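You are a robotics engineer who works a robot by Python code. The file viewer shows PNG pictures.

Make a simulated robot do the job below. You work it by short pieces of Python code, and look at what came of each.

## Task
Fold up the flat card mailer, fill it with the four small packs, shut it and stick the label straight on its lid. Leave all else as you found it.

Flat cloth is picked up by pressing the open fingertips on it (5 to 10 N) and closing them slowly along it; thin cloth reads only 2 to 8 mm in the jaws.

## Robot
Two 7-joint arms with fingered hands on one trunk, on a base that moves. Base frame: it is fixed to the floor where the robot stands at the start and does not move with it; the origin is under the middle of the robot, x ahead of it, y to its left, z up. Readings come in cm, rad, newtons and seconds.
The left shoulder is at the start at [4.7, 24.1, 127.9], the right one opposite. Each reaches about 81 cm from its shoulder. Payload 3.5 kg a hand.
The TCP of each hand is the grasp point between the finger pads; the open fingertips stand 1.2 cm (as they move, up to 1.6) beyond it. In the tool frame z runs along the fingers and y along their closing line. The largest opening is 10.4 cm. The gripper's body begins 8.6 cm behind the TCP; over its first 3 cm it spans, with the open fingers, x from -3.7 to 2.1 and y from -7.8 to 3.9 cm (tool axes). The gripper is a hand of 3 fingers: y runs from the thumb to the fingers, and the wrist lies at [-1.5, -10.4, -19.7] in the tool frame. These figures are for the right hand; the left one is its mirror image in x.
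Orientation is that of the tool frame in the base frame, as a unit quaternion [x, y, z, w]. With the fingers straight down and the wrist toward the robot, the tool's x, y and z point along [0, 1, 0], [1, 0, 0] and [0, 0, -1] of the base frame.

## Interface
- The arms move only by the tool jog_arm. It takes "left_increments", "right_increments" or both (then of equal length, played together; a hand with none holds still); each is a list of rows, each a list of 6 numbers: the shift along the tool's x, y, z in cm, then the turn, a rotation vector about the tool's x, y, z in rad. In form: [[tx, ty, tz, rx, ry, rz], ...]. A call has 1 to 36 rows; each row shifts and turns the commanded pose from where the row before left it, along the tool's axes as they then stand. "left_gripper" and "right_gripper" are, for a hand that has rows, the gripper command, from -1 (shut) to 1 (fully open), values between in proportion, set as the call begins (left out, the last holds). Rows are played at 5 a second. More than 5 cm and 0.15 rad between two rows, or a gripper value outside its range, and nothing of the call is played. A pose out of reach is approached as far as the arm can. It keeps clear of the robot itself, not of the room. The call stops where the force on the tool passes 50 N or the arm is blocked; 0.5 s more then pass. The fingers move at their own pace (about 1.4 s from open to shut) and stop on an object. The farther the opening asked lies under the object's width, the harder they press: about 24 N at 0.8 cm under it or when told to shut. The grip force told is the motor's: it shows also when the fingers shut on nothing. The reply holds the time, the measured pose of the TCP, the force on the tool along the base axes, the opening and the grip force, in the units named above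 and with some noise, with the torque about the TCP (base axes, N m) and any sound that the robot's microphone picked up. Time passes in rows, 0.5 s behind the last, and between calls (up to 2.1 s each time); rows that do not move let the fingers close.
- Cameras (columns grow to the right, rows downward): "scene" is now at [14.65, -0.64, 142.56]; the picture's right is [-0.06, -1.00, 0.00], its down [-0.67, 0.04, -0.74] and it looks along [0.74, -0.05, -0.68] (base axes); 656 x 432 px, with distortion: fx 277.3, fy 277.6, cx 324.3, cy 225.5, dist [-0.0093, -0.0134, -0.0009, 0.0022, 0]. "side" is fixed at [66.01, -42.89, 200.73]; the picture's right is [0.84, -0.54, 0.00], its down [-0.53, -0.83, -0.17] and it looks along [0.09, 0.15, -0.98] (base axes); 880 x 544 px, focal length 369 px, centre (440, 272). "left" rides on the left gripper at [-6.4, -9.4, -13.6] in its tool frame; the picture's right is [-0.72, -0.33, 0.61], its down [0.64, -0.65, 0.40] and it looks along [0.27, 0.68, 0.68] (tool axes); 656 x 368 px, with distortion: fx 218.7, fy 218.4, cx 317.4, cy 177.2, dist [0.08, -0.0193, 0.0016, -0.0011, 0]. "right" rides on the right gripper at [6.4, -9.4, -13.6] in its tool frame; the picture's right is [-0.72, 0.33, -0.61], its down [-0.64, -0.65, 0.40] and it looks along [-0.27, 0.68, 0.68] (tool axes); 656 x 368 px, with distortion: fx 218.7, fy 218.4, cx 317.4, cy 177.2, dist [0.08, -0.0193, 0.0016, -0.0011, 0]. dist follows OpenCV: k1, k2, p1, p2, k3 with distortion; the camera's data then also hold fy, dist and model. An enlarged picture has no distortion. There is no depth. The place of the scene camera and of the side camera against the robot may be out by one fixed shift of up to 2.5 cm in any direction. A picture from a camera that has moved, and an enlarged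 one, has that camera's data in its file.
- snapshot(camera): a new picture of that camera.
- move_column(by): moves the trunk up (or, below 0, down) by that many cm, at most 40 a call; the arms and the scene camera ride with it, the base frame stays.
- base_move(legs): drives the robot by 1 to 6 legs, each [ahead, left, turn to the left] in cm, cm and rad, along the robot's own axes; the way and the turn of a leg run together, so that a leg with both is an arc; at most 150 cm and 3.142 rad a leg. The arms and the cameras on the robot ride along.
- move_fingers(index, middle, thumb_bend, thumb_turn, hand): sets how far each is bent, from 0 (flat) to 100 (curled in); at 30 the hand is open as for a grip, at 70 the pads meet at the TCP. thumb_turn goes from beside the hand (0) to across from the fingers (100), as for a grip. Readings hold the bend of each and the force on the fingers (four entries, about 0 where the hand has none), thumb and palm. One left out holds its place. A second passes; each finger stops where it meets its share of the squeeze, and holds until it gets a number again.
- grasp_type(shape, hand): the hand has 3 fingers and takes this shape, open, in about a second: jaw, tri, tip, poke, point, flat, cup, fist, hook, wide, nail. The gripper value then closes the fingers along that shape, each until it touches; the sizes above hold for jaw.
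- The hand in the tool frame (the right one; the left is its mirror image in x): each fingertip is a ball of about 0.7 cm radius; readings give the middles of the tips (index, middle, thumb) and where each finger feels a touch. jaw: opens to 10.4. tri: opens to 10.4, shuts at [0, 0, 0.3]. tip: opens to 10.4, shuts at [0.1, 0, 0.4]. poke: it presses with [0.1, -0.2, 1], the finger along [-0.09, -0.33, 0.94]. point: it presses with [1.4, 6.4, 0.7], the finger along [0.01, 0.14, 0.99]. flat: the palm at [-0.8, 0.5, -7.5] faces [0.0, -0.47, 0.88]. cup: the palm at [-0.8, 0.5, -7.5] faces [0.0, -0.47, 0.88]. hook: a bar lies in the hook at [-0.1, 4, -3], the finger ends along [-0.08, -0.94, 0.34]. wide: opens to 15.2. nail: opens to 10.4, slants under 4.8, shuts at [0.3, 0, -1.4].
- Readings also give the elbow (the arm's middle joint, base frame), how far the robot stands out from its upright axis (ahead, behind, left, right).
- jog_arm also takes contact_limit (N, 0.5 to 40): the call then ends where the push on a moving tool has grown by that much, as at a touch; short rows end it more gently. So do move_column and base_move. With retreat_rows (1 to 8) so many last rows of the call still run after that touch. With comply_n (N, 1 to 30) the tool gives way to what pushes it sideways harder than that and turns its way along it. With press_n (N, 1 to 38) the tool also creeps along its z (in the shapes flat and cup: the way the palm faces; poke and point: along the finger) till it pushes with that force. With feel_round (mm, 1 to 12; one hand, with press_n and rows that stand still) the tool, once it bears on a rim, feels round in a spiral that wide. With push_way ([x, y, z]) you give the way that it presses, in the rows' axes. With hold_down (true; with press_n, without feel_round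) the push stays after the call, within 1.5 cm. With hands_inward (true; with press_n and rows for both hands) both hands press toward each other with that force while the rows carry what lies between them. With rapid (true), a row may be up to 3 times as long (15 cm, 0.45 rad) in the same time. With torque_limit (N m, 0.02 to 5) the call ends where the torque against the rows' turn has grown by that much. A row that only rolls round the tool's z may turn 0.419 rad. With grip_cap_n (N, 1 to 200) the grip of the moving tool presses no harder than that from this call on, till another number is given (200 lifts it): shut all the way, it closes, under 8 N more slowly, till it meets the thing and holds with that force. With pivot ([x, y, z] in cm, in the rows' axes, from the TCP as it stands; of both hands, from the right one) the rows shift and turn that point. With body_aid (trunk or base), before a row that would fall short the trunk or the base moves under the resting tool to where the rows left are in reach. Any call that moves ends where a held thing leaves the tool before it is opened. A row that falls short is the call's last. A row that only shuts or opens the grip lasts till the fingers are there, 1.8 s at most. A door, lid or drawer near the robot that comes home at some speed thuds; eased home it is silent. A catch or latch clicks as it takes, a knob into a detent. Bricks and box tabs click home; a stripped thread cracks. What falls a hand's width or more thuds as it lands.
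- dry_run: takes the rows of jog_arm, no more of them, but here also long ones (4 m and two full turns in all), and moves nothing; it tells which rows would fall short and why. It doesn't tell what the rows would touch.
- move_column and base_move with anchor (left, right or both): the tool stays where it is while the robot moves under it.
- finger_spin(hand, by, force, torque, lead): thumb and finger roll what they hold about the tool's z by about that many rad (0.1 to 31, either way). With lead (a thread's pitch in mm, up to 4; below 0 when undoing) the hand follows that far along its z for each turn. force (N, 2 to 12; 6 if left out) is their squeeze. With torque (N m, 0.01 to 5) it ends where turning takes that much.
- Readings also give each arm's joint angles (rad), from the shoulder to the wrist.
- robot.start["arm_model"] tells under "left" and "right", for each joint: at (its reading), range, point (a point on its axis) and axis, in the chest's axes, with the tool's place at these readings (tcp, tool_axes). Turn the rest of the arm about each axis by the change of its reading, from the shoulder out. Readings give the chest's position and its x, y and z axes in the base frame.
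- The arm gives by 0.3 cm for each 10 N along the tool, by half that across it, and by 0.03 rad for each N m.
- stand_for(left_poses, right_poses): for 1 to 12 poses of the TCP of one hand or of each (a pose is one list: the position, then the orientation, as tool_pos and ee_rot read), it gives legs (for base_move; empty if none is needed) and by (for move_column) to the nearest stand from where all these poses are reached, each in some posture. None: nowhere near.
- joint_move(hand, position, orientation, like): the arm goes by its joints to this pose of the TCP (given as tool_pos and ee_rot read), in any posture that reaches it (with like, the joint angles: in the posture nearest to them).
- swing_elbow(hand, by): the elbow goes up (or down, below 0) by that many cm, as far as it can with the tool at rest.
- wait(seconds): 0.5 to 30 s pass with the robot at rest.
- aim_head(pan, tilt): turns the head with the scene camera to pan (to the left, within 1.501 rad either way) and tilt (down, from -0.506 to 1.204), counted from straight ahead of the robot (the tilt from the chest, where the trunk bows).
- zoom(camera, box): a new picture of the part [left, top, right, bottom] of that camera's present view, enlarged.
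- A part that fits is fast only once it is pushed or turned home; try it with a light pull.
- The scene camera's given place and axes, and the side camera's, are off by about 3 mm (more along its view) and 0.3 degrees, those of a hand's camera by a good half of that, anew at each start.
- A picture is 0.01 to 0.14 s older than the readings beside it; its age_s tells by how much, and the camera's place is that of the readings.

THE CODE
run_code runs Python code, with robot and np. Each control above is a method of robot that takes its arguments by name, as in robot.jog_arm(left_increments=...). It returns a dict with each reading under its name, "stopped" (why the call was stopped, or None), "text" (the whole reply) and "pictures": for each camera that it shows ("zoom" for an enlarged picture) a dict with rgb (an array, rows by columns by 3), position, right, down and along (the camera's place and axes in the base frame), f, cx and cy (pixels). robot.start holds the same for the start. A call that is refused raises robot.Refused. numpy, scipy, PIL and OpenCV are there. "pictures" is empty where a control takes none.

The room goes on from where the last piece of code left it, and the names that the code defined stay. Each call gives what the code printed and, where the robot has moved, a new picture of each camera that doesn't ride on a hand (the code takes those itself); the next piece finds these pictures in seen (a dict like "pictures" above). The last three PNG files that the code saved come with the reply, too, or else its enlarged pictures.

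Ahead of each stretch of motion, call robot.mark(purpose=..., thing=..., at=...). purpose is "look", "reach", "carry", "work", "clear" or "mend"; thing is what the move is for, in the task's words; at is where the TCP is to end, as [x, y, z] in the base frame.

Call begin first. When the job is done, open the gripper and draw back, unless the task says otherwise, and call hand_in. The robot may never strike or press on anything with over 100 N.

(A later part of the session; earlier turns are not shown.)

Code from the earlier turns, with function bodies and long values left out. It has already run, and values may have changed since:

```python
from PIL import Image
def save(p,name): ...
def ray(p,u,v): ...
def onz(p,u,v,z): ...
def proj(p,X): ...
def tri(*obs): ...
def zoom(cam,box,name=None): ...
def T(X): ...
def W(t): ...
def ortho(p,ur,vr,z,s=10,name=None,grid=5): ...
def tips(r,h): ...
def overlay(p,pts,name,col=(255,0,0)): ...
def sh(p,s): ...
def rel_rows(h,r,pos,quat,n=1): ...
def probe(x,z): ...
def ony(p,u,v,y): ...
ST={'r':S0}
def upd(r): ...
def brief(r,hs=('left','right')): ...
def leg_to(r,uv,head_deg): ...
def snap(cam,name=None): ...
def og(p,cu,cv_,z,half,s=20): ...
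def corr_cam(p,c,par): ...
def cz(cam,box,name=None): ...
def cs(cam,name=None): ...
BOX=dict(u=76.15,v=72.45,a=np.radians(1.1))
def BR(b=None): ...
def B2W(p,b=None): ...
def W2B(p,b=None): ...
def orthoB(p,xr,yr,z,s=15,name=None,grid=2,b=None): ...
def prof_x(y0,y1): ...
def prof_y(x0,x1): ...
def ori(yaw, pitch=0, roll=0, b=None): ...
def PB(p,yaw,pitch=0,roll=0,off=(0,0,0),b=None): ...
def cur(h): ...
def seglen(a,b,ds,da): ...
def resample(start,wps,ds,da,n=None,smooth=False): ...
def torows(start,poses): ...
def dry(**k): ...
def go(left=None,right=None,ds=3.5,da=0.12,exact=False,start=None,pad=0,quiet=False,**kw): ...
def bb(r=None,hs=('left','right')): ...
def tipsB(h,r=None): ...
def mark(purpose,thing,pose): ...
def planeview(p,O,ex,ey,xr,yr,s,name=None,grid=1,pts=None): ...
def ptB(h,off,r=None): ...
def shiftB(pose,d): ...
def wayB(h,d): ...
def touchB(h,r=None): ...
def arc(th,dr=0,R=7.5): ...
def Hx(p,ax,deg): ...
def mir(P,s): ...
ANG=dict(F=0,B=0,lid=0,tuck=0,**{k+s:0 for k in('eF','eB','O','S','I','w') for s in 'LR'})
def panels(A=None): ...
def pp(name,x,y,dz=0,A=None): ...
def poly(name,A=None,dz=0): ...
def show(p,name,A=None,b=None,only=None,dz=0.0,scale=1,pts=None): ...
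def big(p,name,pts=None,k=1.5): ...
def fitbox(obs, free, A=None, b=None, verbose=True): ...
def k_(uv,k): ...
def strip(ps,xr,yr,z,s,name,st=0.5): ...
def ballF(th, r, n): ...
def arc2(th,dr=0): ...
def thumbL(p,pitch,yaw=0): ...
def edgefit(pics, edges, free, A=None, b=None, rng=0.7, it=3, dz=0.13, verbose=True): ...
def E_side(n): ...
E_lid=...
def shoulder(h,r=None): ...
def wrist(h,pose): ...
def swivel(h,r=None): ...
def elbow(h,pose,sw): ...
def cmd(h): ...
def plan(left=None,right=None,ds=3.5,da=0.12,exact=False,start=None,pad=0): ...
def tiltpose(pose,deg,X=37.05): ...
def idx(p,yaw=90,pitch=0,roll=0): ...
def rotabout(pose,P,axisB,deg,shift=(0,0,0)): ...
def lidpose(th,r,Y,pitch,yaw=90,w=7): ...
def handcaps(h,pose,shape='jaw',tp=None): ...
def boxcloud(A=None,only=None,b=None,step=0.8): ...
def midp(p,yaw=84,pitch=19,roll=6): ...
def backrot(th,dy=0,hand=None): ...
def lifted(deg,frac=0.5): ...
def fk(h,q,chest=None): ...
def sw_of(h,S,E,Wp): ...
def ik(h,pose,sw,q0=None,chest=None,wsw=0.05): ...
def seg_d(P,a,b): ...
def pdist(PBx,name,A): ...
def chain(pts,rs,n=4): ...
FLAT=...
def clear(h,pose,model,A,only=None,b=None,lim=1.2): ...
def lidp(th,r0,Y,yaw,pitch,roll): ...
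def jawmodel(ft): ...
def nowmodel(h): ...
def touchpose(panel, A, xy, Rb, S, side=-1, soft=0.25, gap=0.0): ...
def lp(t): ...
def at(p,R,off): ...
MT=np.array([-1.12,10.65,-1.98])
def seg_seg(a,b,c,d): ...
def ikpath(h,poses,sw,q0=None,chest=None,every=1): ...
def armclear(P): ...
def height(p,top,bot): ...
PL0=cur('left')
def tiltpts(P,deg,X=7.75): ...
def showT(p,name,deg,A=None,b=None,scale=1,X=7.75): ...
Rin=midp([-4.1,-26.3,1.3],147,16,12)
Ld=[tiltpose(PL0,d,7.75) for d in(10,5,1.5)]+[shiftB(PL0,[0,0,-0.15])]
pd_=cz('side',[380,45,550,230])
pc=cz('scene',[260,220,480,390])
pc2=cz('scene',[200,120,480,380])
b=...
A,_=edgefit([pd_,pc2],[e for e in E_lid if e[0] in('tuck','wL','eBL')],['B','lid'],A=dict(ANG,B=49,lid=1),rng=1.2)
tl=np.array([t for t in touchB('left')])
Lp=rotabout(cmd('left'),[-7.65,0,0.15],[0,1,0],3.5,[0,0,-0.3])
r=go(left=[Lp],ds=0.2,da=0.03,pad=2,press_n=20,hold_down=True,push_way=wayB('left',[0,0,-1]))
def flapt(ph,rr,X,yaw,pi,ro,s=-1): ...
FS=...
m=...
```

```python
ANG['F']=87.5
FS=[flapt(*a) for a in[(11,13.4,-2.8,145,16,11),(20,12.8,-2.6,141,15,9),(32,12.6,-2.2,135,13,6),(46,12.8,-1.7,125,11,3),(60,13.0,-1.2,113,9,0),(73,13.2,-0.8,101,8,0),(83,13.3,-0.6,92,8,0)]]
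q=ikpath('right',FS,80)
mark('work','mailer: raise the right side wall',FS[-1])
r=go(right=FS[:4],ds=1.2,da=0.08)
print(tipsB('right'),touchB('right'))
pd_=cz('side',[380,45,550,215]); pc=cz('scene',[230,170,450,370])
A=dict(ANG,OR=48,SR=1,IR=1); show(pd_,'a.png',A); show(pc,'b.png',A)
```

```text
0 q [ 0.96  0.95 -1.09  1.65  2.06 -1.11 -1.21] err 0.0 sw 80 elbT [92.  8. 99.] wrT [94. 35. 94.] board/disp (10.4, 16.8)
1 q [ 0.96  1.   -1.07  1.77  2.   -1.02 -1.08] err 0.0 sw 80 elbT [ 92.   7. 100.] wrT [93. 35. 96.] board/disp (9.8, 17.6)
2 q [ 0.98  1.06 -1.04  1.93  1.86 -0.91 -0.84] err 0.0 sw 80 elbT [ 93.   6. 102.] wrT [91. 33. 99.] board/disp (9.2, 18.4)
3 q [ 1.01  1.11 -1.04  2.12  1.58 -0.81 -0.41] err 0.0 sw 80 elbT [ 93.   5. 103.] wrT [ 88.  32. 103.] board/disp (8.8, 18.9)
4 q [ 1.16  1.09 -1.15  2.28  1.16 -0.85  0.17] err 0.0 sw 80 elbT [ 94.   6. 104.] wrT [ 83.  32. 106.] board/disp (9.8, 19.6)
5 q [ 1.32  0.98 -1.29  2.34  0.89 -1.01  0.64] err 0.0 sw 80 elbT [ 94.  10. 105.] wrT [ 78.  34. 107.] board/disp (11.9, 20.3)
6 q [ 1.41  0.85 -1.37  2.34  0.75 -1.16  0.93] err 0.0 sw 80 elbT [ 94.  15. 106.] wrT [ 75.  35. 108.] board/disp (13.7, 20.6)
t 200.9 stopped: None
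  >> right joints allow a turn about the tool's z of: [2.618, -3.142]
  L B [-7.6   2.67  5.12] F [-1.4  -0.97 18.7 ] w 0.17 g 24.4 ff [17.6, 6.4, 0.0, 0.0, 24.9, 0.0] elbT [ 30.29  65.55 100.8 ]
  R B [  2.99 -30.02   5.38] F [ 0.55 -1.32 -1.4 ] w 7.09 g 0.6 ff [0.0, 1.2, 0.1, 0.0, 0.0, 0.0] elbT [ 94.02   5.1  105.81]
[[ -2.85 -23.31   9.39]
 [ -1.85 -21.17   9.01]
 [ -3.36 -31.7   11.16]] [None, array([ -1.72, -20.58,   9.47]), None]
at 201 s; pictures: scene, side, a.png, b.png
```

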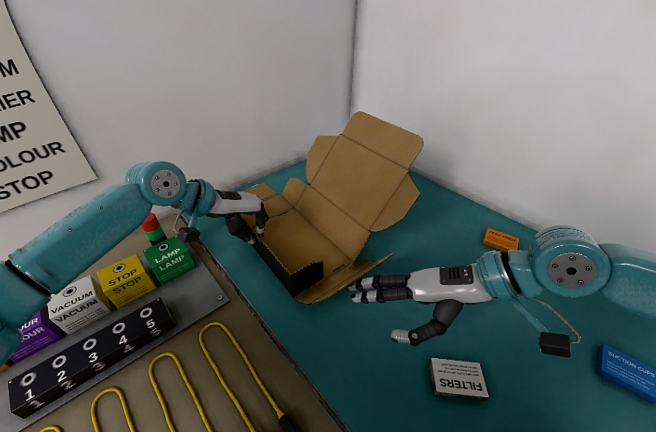

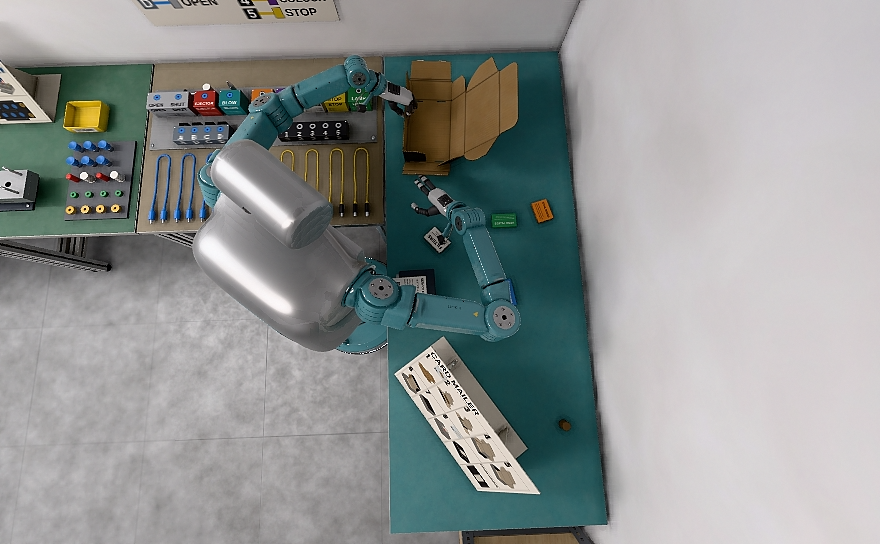

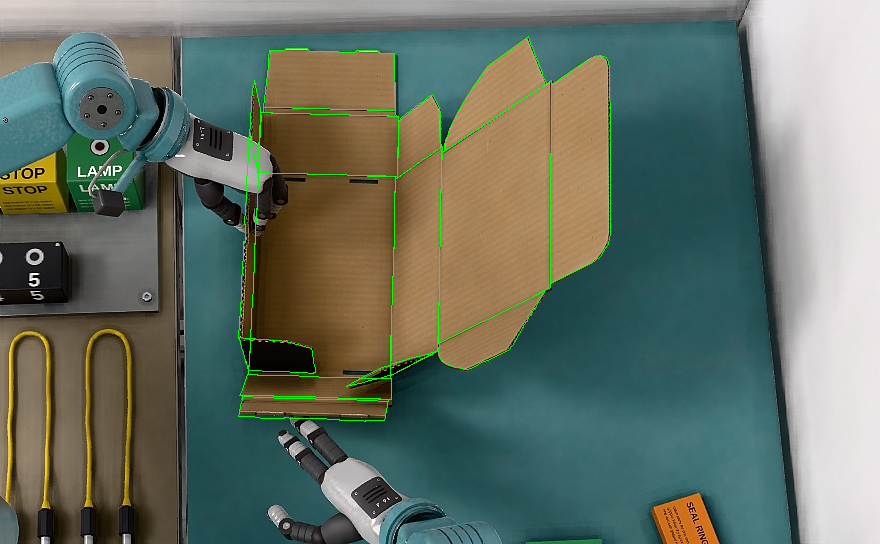

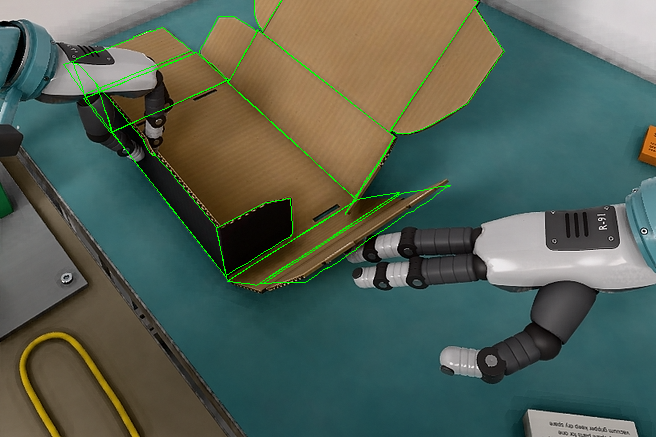

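```python
FS2=FS[4:]+[flapt(86.5,13.3,-0.6,90,8,0)]
mark('work','mailer: raise the right side wall',FS2[-1])
r=go(right=FS2,ds=1.2,da=0.08)
print(tipsB('right'),touchB('right'))
pd_=cz('side',[395,110,475,185]); pc=cz('scene',[250,170,410,330])
A=dict(ANG,OR=88,SR=2,IR=2,eBR=88,eFR=90); show(pd_,'a.png',A); show(pc,'b.png',A)
pl=cs('left'); show(pl,'c.png',A,scale=1.5)
```

```text
t 203.2 stopped: None
  >> right joints allow a turn about the tool's z of: [1.92, -3.84]
  L B [-7.6   2.67  5.11] F [-2.2 -1.4 19.7] w 0.17 g 23.9 ff [17.5, 6.3, 0.0, 0.0, 25.2, 0.0] elbT [ 30.29  65.55 100.8 ]
  R B [ -1.94 -23.07   9.97] F [-0.23 -0.89  0.4 ] w 7.1 g 0.4 ff [0.0, 0.8, 0.0, 0.1, 0.0, 0.0] elbT [ 92.55  15.94 102.79]
[[ -3.07 -14.06  13.53]
 [ -0.87 -13.02  13.25]
 [ -8.38 -20.57  15.33]] [None, array([ -0.98, -12.07,  13.21]), None]
at 203 s; pictures: scene, side, a.png, b.png, c.png
```

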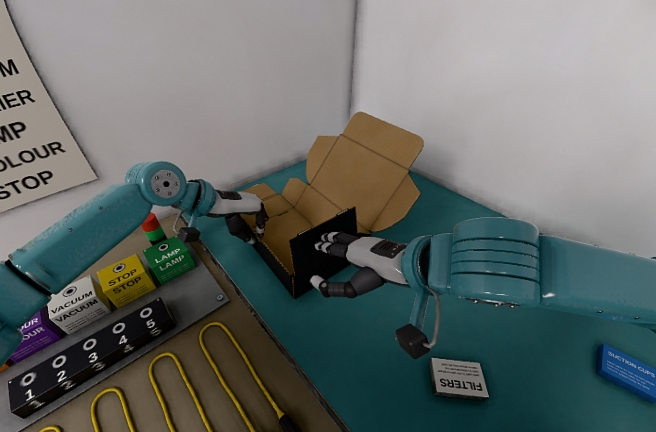

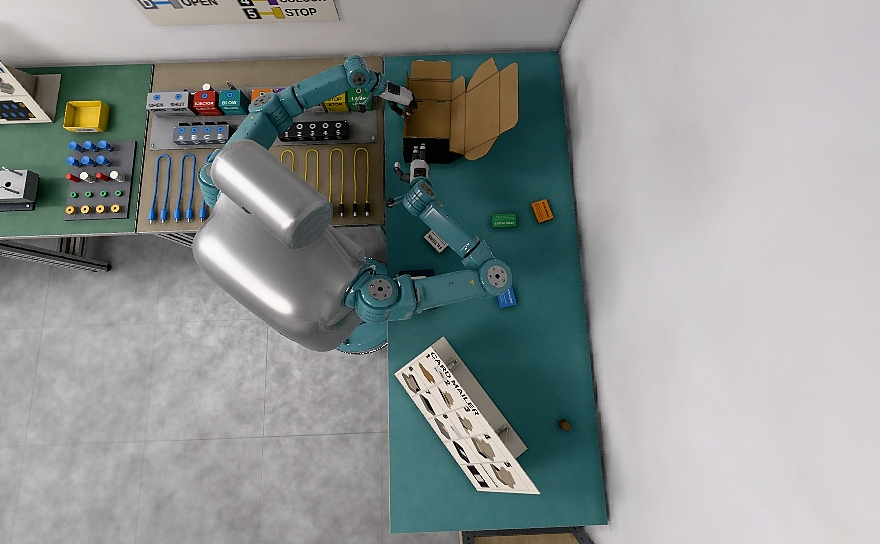

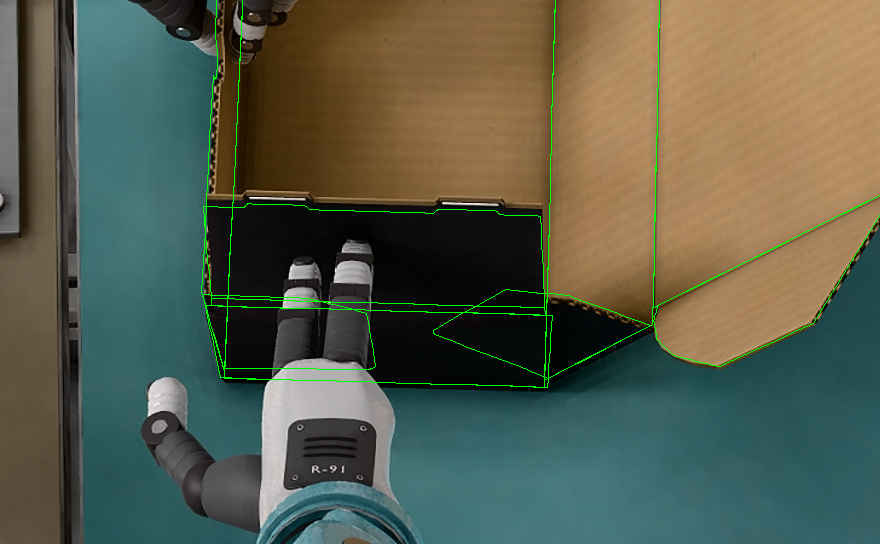

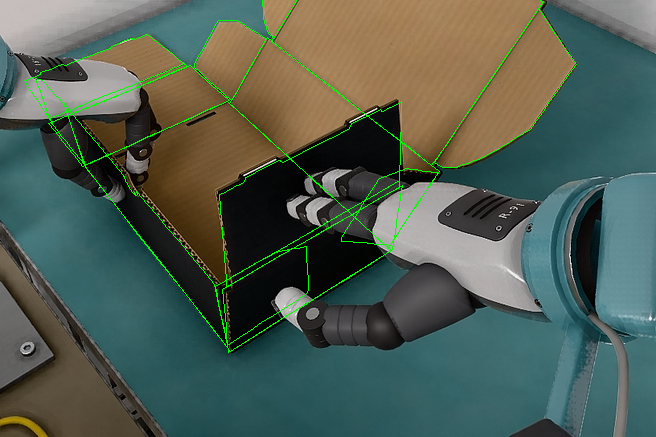

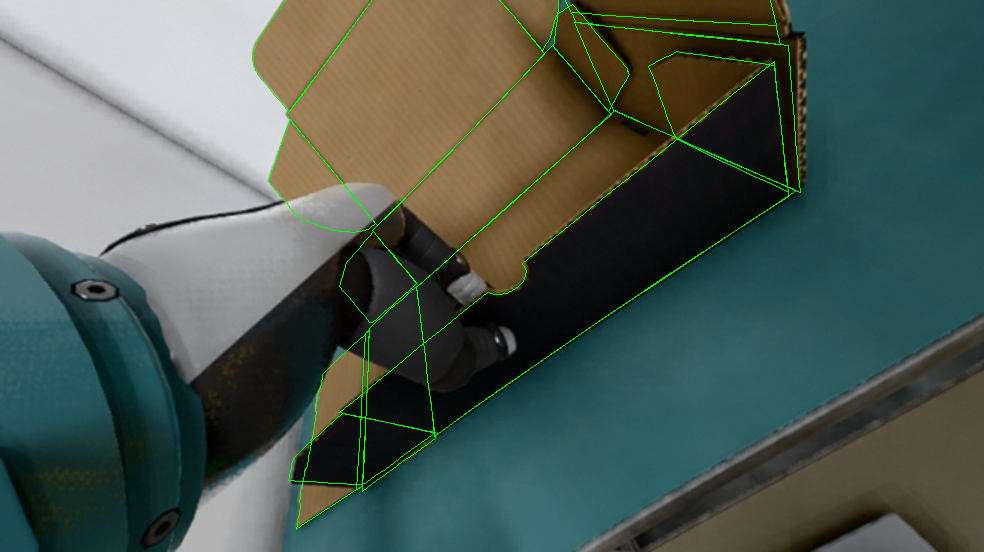

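```python
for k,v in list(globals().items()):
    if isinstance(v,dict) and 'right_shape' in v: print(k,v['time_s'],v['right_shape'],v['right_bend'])
print(list(ST.keys()))
import linecache
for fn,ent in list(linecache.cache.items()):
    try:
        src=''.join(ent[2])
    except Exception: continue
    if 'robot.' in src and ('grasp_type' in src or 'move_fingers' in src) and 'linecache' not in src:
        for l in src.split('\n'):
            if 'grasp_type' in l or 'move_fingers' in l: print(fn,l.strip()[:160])
```

```text
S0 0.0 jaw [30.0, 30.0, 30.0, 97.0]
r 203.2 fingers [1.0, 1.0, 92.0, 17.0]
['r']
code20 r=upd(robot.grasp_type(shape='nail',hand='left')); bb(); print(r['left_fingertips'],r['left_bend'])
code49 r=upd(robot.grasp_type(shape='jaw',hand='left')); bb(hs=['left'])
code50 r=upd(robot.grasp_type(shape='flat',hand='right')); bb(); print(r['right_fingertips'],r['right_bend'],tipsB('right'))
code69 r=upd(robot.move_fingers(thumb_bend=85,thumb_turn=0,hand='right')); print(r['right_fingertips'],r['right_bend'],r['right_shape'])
at 203 s; pictures: none, as the robot has not moved
```

```python
mark('work','mailer: roll the right inner wall over',PB([-2,-5.6,8.5],90,0,off=(0,5.9,0.35)))
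r=upd(robot.grasp_type(shape='jaw',hand='right')); bb(r); print(r['right_fingertips'],r['right_bend'],touchB('right'))
JAW=jawmodel([[0.6,5.9,0.3],[-1.1,5.9,0.4],[0,-6,0.2]]); print(JAW['index'][::4],JAW['middle'][::4],JAW['thumb'][::4])
JT=np.vstack([JAW['index'][:2],JAW['middle'][:2]])
def rollA(s,side='R',O=90): 
    a=min(90,0.62*s); return dict(ANG,**{'O'+side:O,'S'+side:a,'I'+side:s-a})
sig=[0,15,30,45,60,75,90,102]
RL=[touchpose('IR',rollA(s),(-2.0,-20.28-5.6),ori(90,np.interp(s,[0,45,102],[14,10,0]),0),JT) for s in sig]
for s,p in zip(sig,RL): print(s,W2B(p[0]+p[1].apply([0,5.9,0.35])).round(1),clear('right',p,JAW,dict(rollA(s),B=70,eBR=90),lim=1.5))
q=ikpath('right',RL,80,every=2)
pc=cz('scene',[250,170,410,330],'a.png')
```

```text
t 204.1 stopped: None
  L B [-7.6   2.67  5.11] F [-2.45 -0.85 19.3 ] w 0.17 g 23.8 ff [17.6, 6.4, 0.0, 0.0, 24.9, 0.0] elbT [ 30.29  65.55 100.8 ]
  R B [ -1.93 -23.1    9.94] F [-0.16 -0.47  0.6 ] w 9.78 g 0.1 ff [0.0, 0.5, 0.0, 0.0, 0.1, 0.1] elbT [ 92.55  15.94 102.79]
[[0.57, 6.1, 0.24], [-1.08, 6.33, 0.41], [0.61, -5.42, 0.26]] [29.0, 28.0, 32.0, 92.0] [None, array([ -0.86, -15.82,  12.35]), None]
[[ 0.6   5.9   0.3   0.72]
 [ 0.79  5.35 -3.79  1.  ]
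 [ 1.    3.2  -7.7   1.15]] [[-1.1   5.9   0.4   0.72]
 [-1.05  6.79 -4.22  1.  ]
 [-1.    3.2  -7.7   1.15]] [[ 0.   -6.    0.2   0.75]
 [ 0.27 -5.65 -4.5   1.15]
 [ 0.6  -2.2  -9.    1.5 ]]
0 [ -2.5 -13.   13.5] index0/IR:0.03o middle1/IR:0.00o
15 [ -2.4 -11.5  13.8] index0/IR:0.05o middle0/IR:0.00o
30 [-2.4 -9.9 13.5] index0/IR:0.07o middle0/IR:0.00o
45 [-2.4 -8.5 12.8] index0/IR:0.08o middle0/IR:0.00o
60 [-2.4 -7.3 11.8] index0/IR:0.09o middle0/IR:-0.00o
75 [-2.4 -6.4 10.4] index0/IR:0.10o middle0/IR:-0.00o
90 [-2.4 -5.9  8.9] index0/IR:0.10o middle0/IR:0.00o
102 [-2.4 -5.8  7.7] index0/IR:0.10o middle0/IR:-0.00o
0 q [ 1.48  0.72 -1.4   2.24  0.66 -1.15  1.02] err 0.0 sw 80 elbT [ 93.  19. 106.] wrT [ 74.  39. 109.] board/disp (15.3, 21.7)
2 q [ 1.53  0.62 -1.4   2.09  0.76 -1.15  0.96] err 0.0 sw 80 elbT [ 92.  22. 107.] wrT [ 74.  43. 110.] board/disp (16.2, 22.1)
4 q [ 1.55  0.53 -1.42  1.93  0.83 -1.14  0.88] err 0.0 sw 80 elbT [ 91.  24. 107.] wrT [ 74.  46. 110.] board/disp (16.9, 22.0)
6 q [ 1.54  0.45 -1.44  1.78  0.91 -1.14  0.81] err 0.0 sw 80 elbT [ 89.  26. 107.] wrT [ 74.  49. 108.] board/disp (17.4, 21.5)
7 q [ 1.54  0.43 -1.44  1.74  0.93 -1.15  0.78] err 0.0 sw 80 elbT [ 89.  27. 107.] wrT [ 74.  50. 108.] board/disp (17.5, 21.3)
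at 204 s; pictures: scene, side, a.png
```

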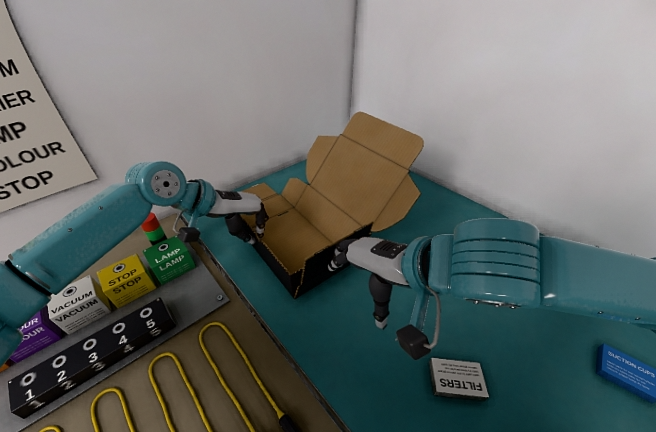

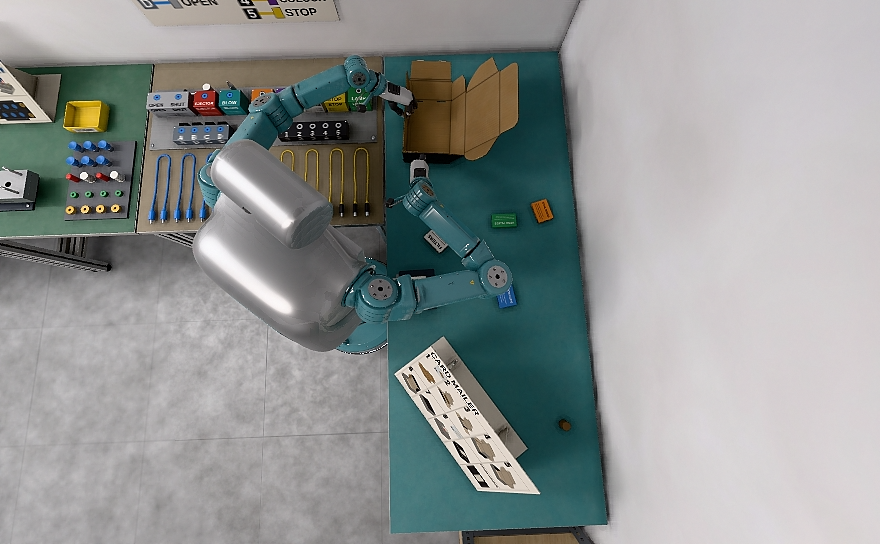

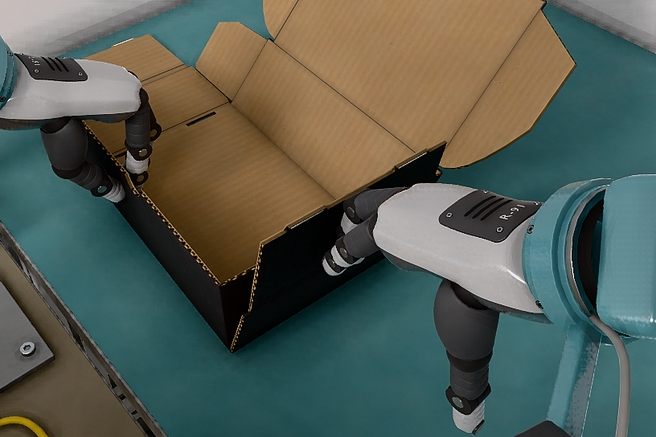

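```python
JF_=np.array([0,5.9,0.35])
r=go(right=[PB([-2.3,-15.4,12.5],90,12,off=JF_)]+RL[:5],ds=1.0,da=0.08)
print(tipsB('right'),touchB('right'))
pd_=cz('side',[395,100,485,185]); pc=cz('scene',[250,170,410,330])
A=dict(rollA(60),eBR=100,eFR=90); show(pd_,'a.png',A); show(pc,'b.png',A)
pl=cs('left'); big_=Image.fromarray(np.asarray(pl['rgb']).astype(np.uint8)).resize((1312,736),Image.BICUBIC); big_.save('c.png')
```

```text
t 207.0 stopped: None
  >> right joints allow a turn about the tool's z of: [2.618, -2.618]
  L B [-7.6   2.67  5.1 ] F [-1.54  0.64 18.3 ] w 0.17 g 24.1 ff [17.6, 6.5, 0.0, 0.0, 24.6, 0.1] elbT [ 30.02  65.45 100.79]
  R B [ -2.65 -13.    11.44] F [-0.37 -2.81  1.9 ] w 9.66 g 0.0 ff [0.0, 3.0, 0.1, 0.0, 0.1, 0.1] elbT [ 89.68  24.43 103.78]
[[ -3.21  -7.11  11.92]
 [ -1.63  -7.08  11.85]
 [ -2.67 -19.    10.59]] [None, array([-1.86, -6.66, 11.19]), None]
at 208 s; pictures: scene, side, a.png, b.png, c.png
```

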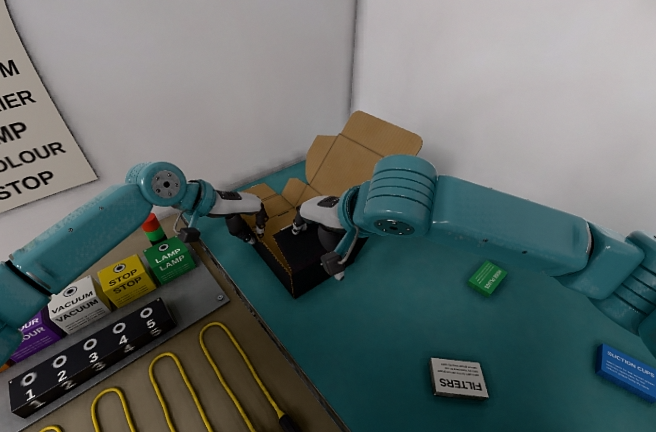

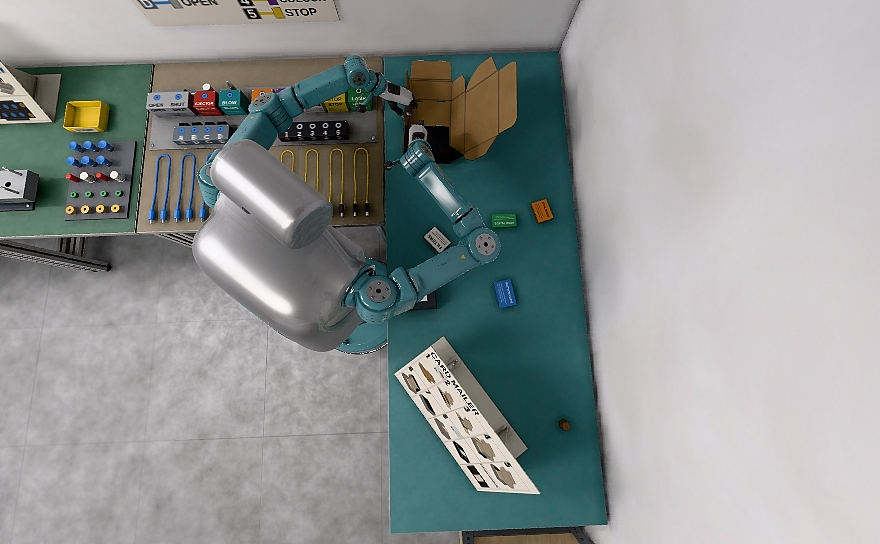

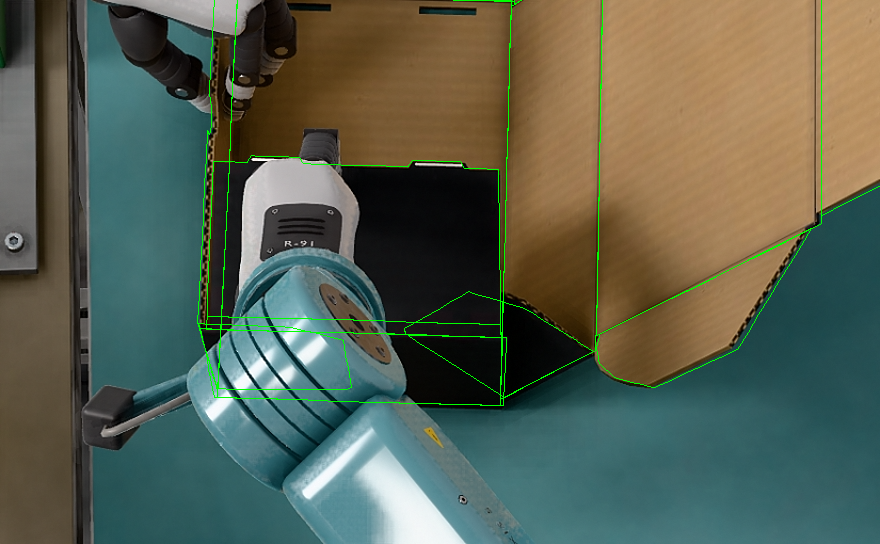

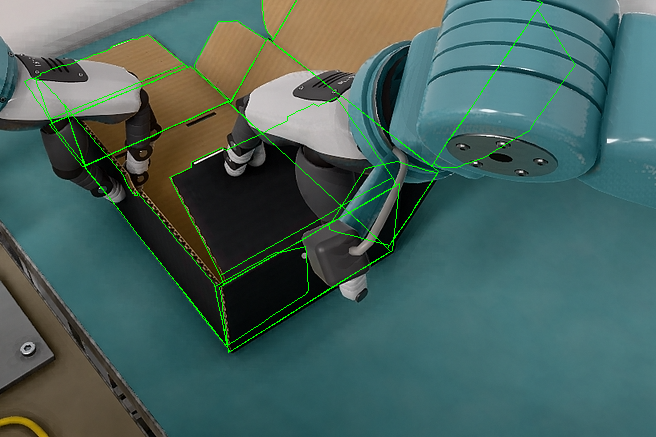

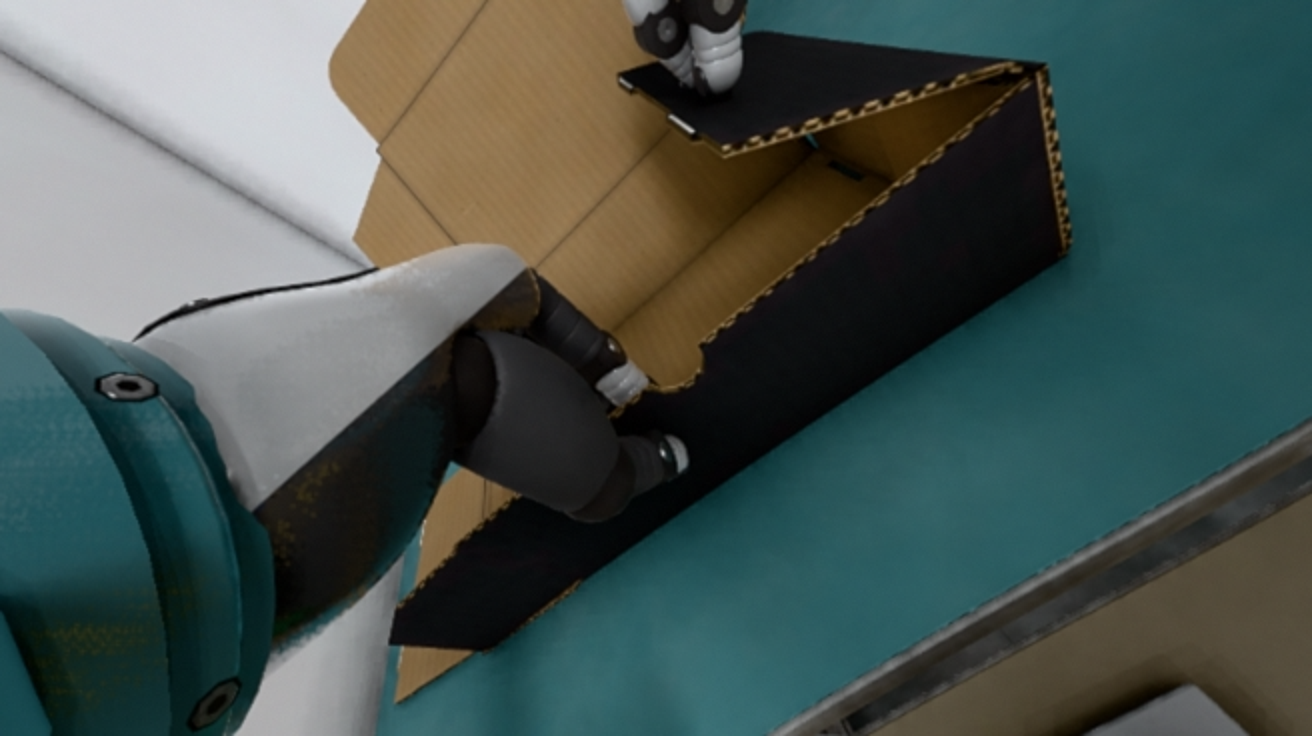

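```python
r=go(right=RL[5:],ds=0.8,da=0.08)
print(tipsB('right'),touchB('right'))
pd_=cz('side',[395,100,485,185]); pc=cz('scene',[250,170,410,330])
A=dict(rollA(102),eBR=110,eFR=90,B=65); show(pd_,'a.png',A); show(pc,'b.png',A)
pl=cz('left',[250,0,560,200],'c.png')
```

```text
t 211.5 stopped: None
  >> right joints allow a turn about the tool's z of: [2.269, -1.745]
  L B [-7.65  2.65  5.08] F [-0.23  2.27 19.1 ] w 0.17 g 23.4 ff [17.5, 6.4, 0.0, 0.1, 24.5, 0.0] elbT [ 30.34  65.42 100.75]
  R B [ -2.48 -11.66   9.77] F [ 0.55 -8.01 27.9 ] w 9.48 g 0.1 ff [0.0, 28.3, 0.1, 0.0, 0.0, 0.0] elbT [ 88.44  26.26 103.62]
[[ -3.09  -5.76   9.87]
 [ -1.46  -5.93   9.93]
 [ -2.44 -17.7    9.31]] [None, array([-1.6 , -5.68,  9.15]), None]
at 212 s; pictures: scene, side, a.png, b.png, c.png
```

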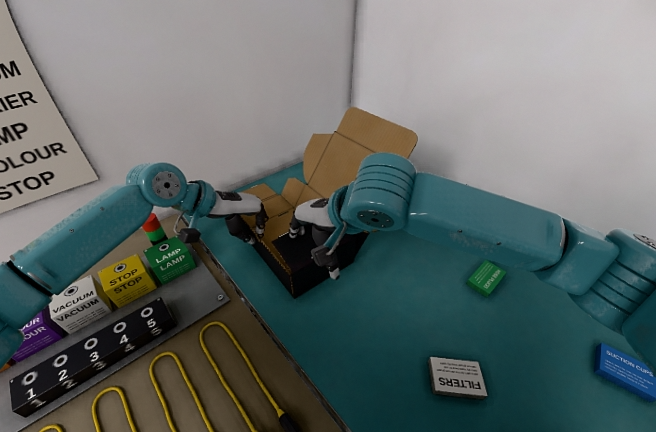

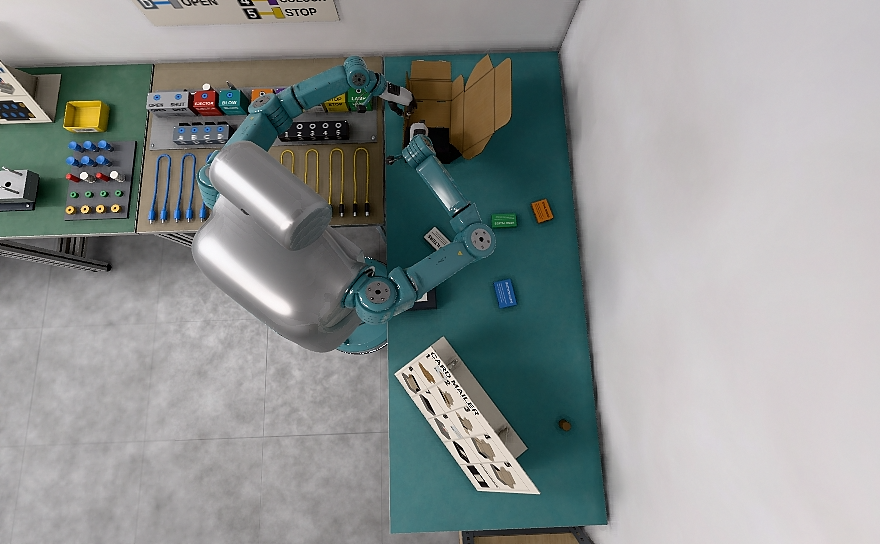

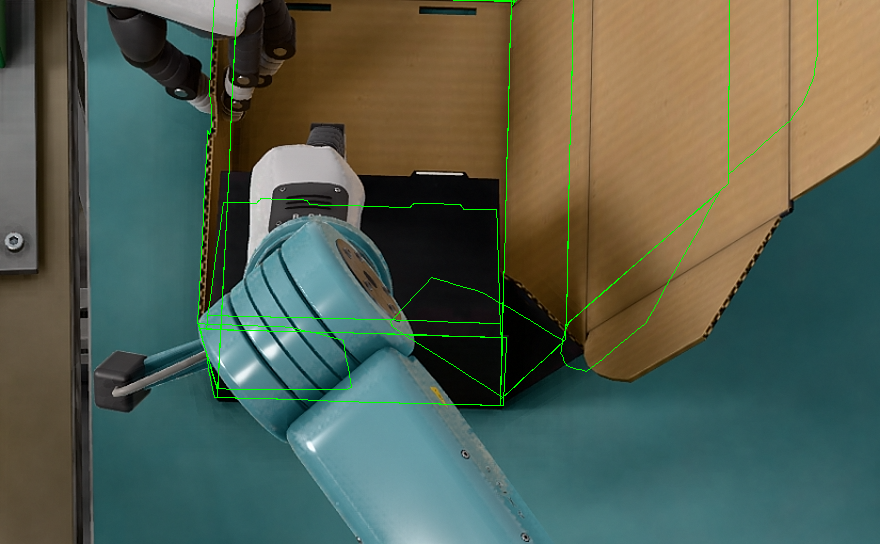

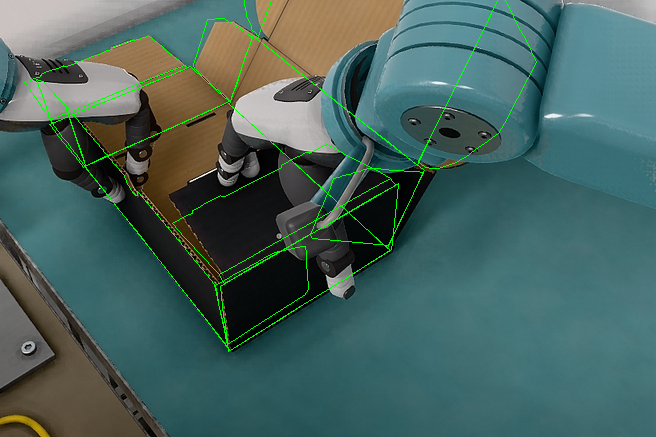

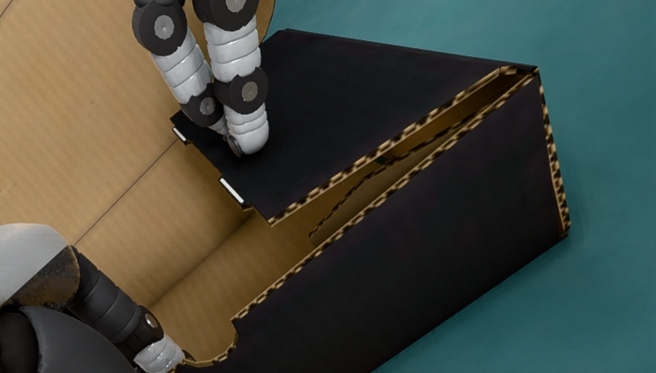

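```python
pdf=cz('side',[380,45,550,215]); pcf=cz('scene',[200,90,480,360])
A,b=edgefit([pdf],E_side('L')+[('OL',(-7.8,12.5),(-7.8,19.4)),('OL',(7.8,13),(7.8,19.4))],['u','v','a'],rng=0.7)
A,_=edgefit([pdf,pcf],[e for e in E_lid if e[0] in('tuck','wL','eBL')],['B','lid'],A=dict(ANG,B=56,lid=-1),b=b,rng=1.2); ANG.update(B=A['B'],lid=A['lid'])
A=dict(ANG,OR=90,SR=50,IR=30,eBR=110,eFR=90)
pl=cz('left',[330,0,550,150]); show(pl,'a.png',A,b,scale=2)
pr=cs('right'); show(pr,'b.png',A,b,scale=2)
z=cz('side',[435,125,475,165]); show(z,'c.png',A,b)
```

```text
{'u': 75.66, 'v': 72.46, 'a': -1.72} n 27 med 0.031
{'B': 55.57, 'lid': -1.09} n 57 med 0.047
at 216 s; pictures: a.png, b.png, c.png
```

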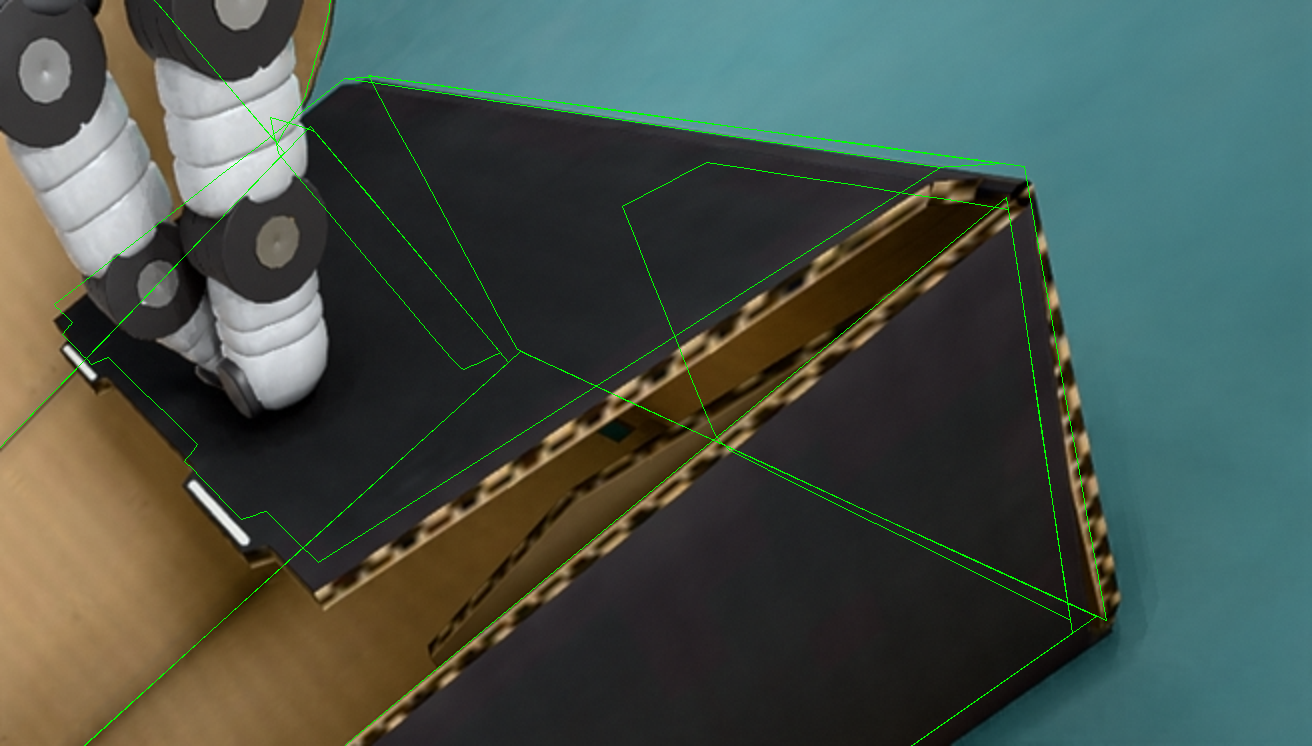

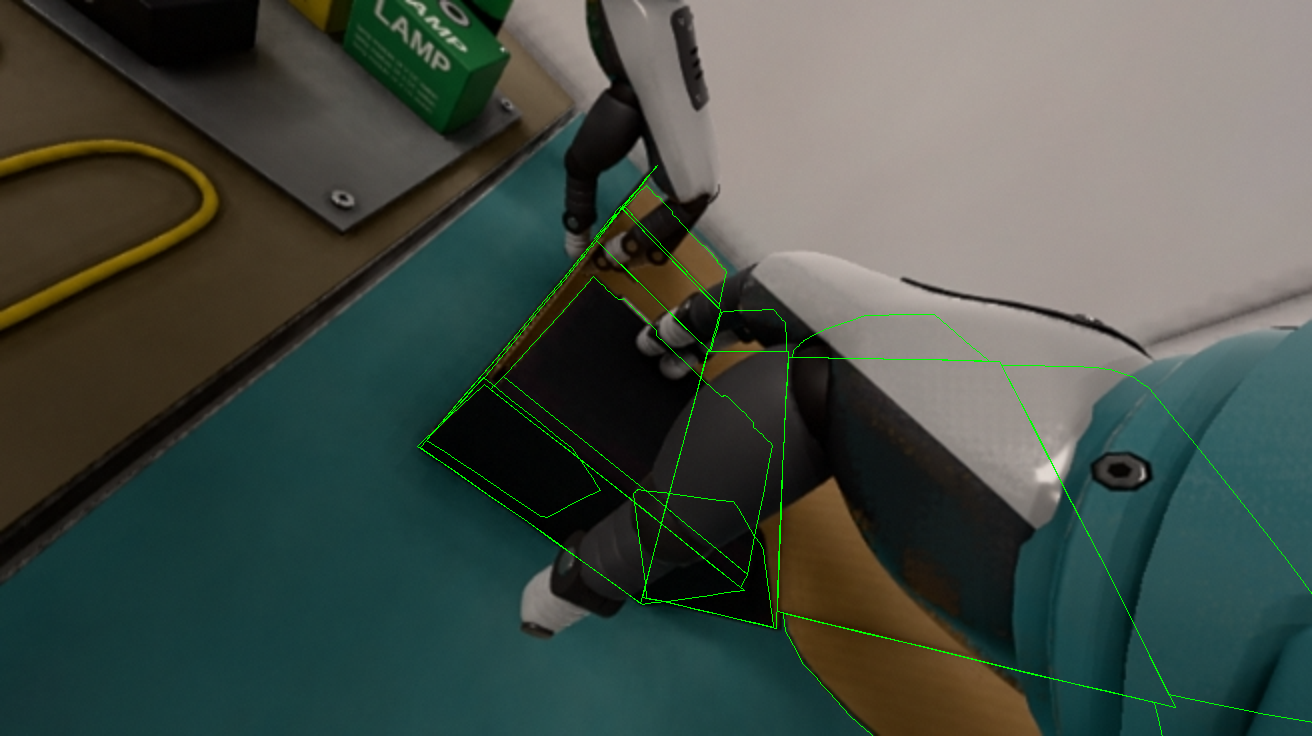

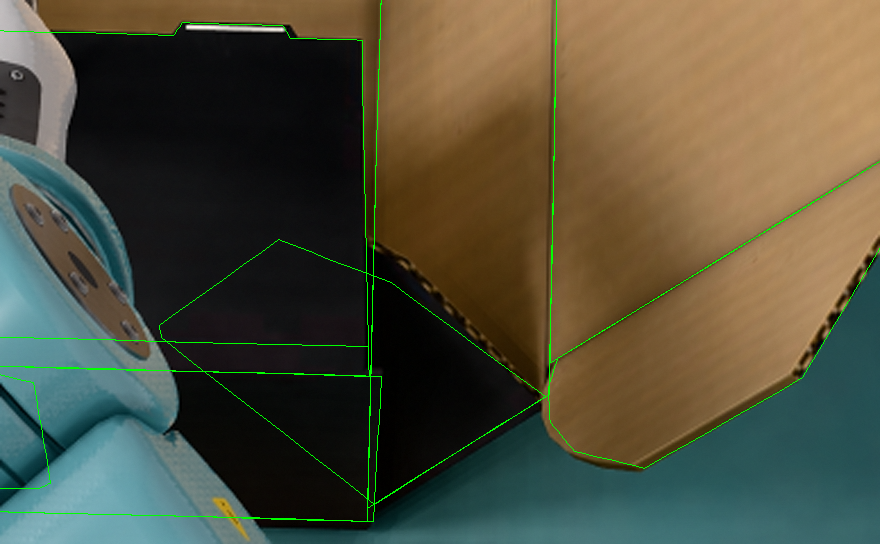

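```python
BOX.update(b)
Re=PB([-2.3,-6.25,10.2],90,2,off=JF_)
mark('mend','mailer: ease the push on the inner wall',Re)
r=go(right=[Re],ds=0.7,da=0.05,pad=1)
print(tipsB('right'),touchB('right'))
A=dict(ANG,OR=90,SR=48,IR=28,eBR=116,eFR=92)
pl=cz('left',[330,0,550,150]); show(pl,'a.png',A,scale=2)
z=cz('side',[395,100,485,185]); show(z,'c.png',A)
```

```text
t 217.5 stopped: None
  >> right joints allow a turn about the tool's z of: [2.269, -1.745]
  L B [-7.51  2.82  5.12] F [-0.18 -0.97 19.5 ] w 0.18 g 24.1 ff [17.4, 6.4, 0.1, 0.0, 25.1, 0.0] elbT [ 30.02  65.54 100.45]
  R B [ -2.34 -12.11  10.75] F [-0.9   0.96  1.  ] w 9.69 g 0.0 ff [0.0, 1.9, 0.0, 0.1, 0.0, 0.0] elbT [ 88.7   27.24 105.11]
[[ -2.91  -6.22  10.3 ]
 [ -1.25  -5.74  10.35]
 [ -2.35 -18.17  10.86]] [None, array([-1.45, -5.3 ,  9.59]), None]
at 218 s; pictures: scene, side, a.png, c.png
```

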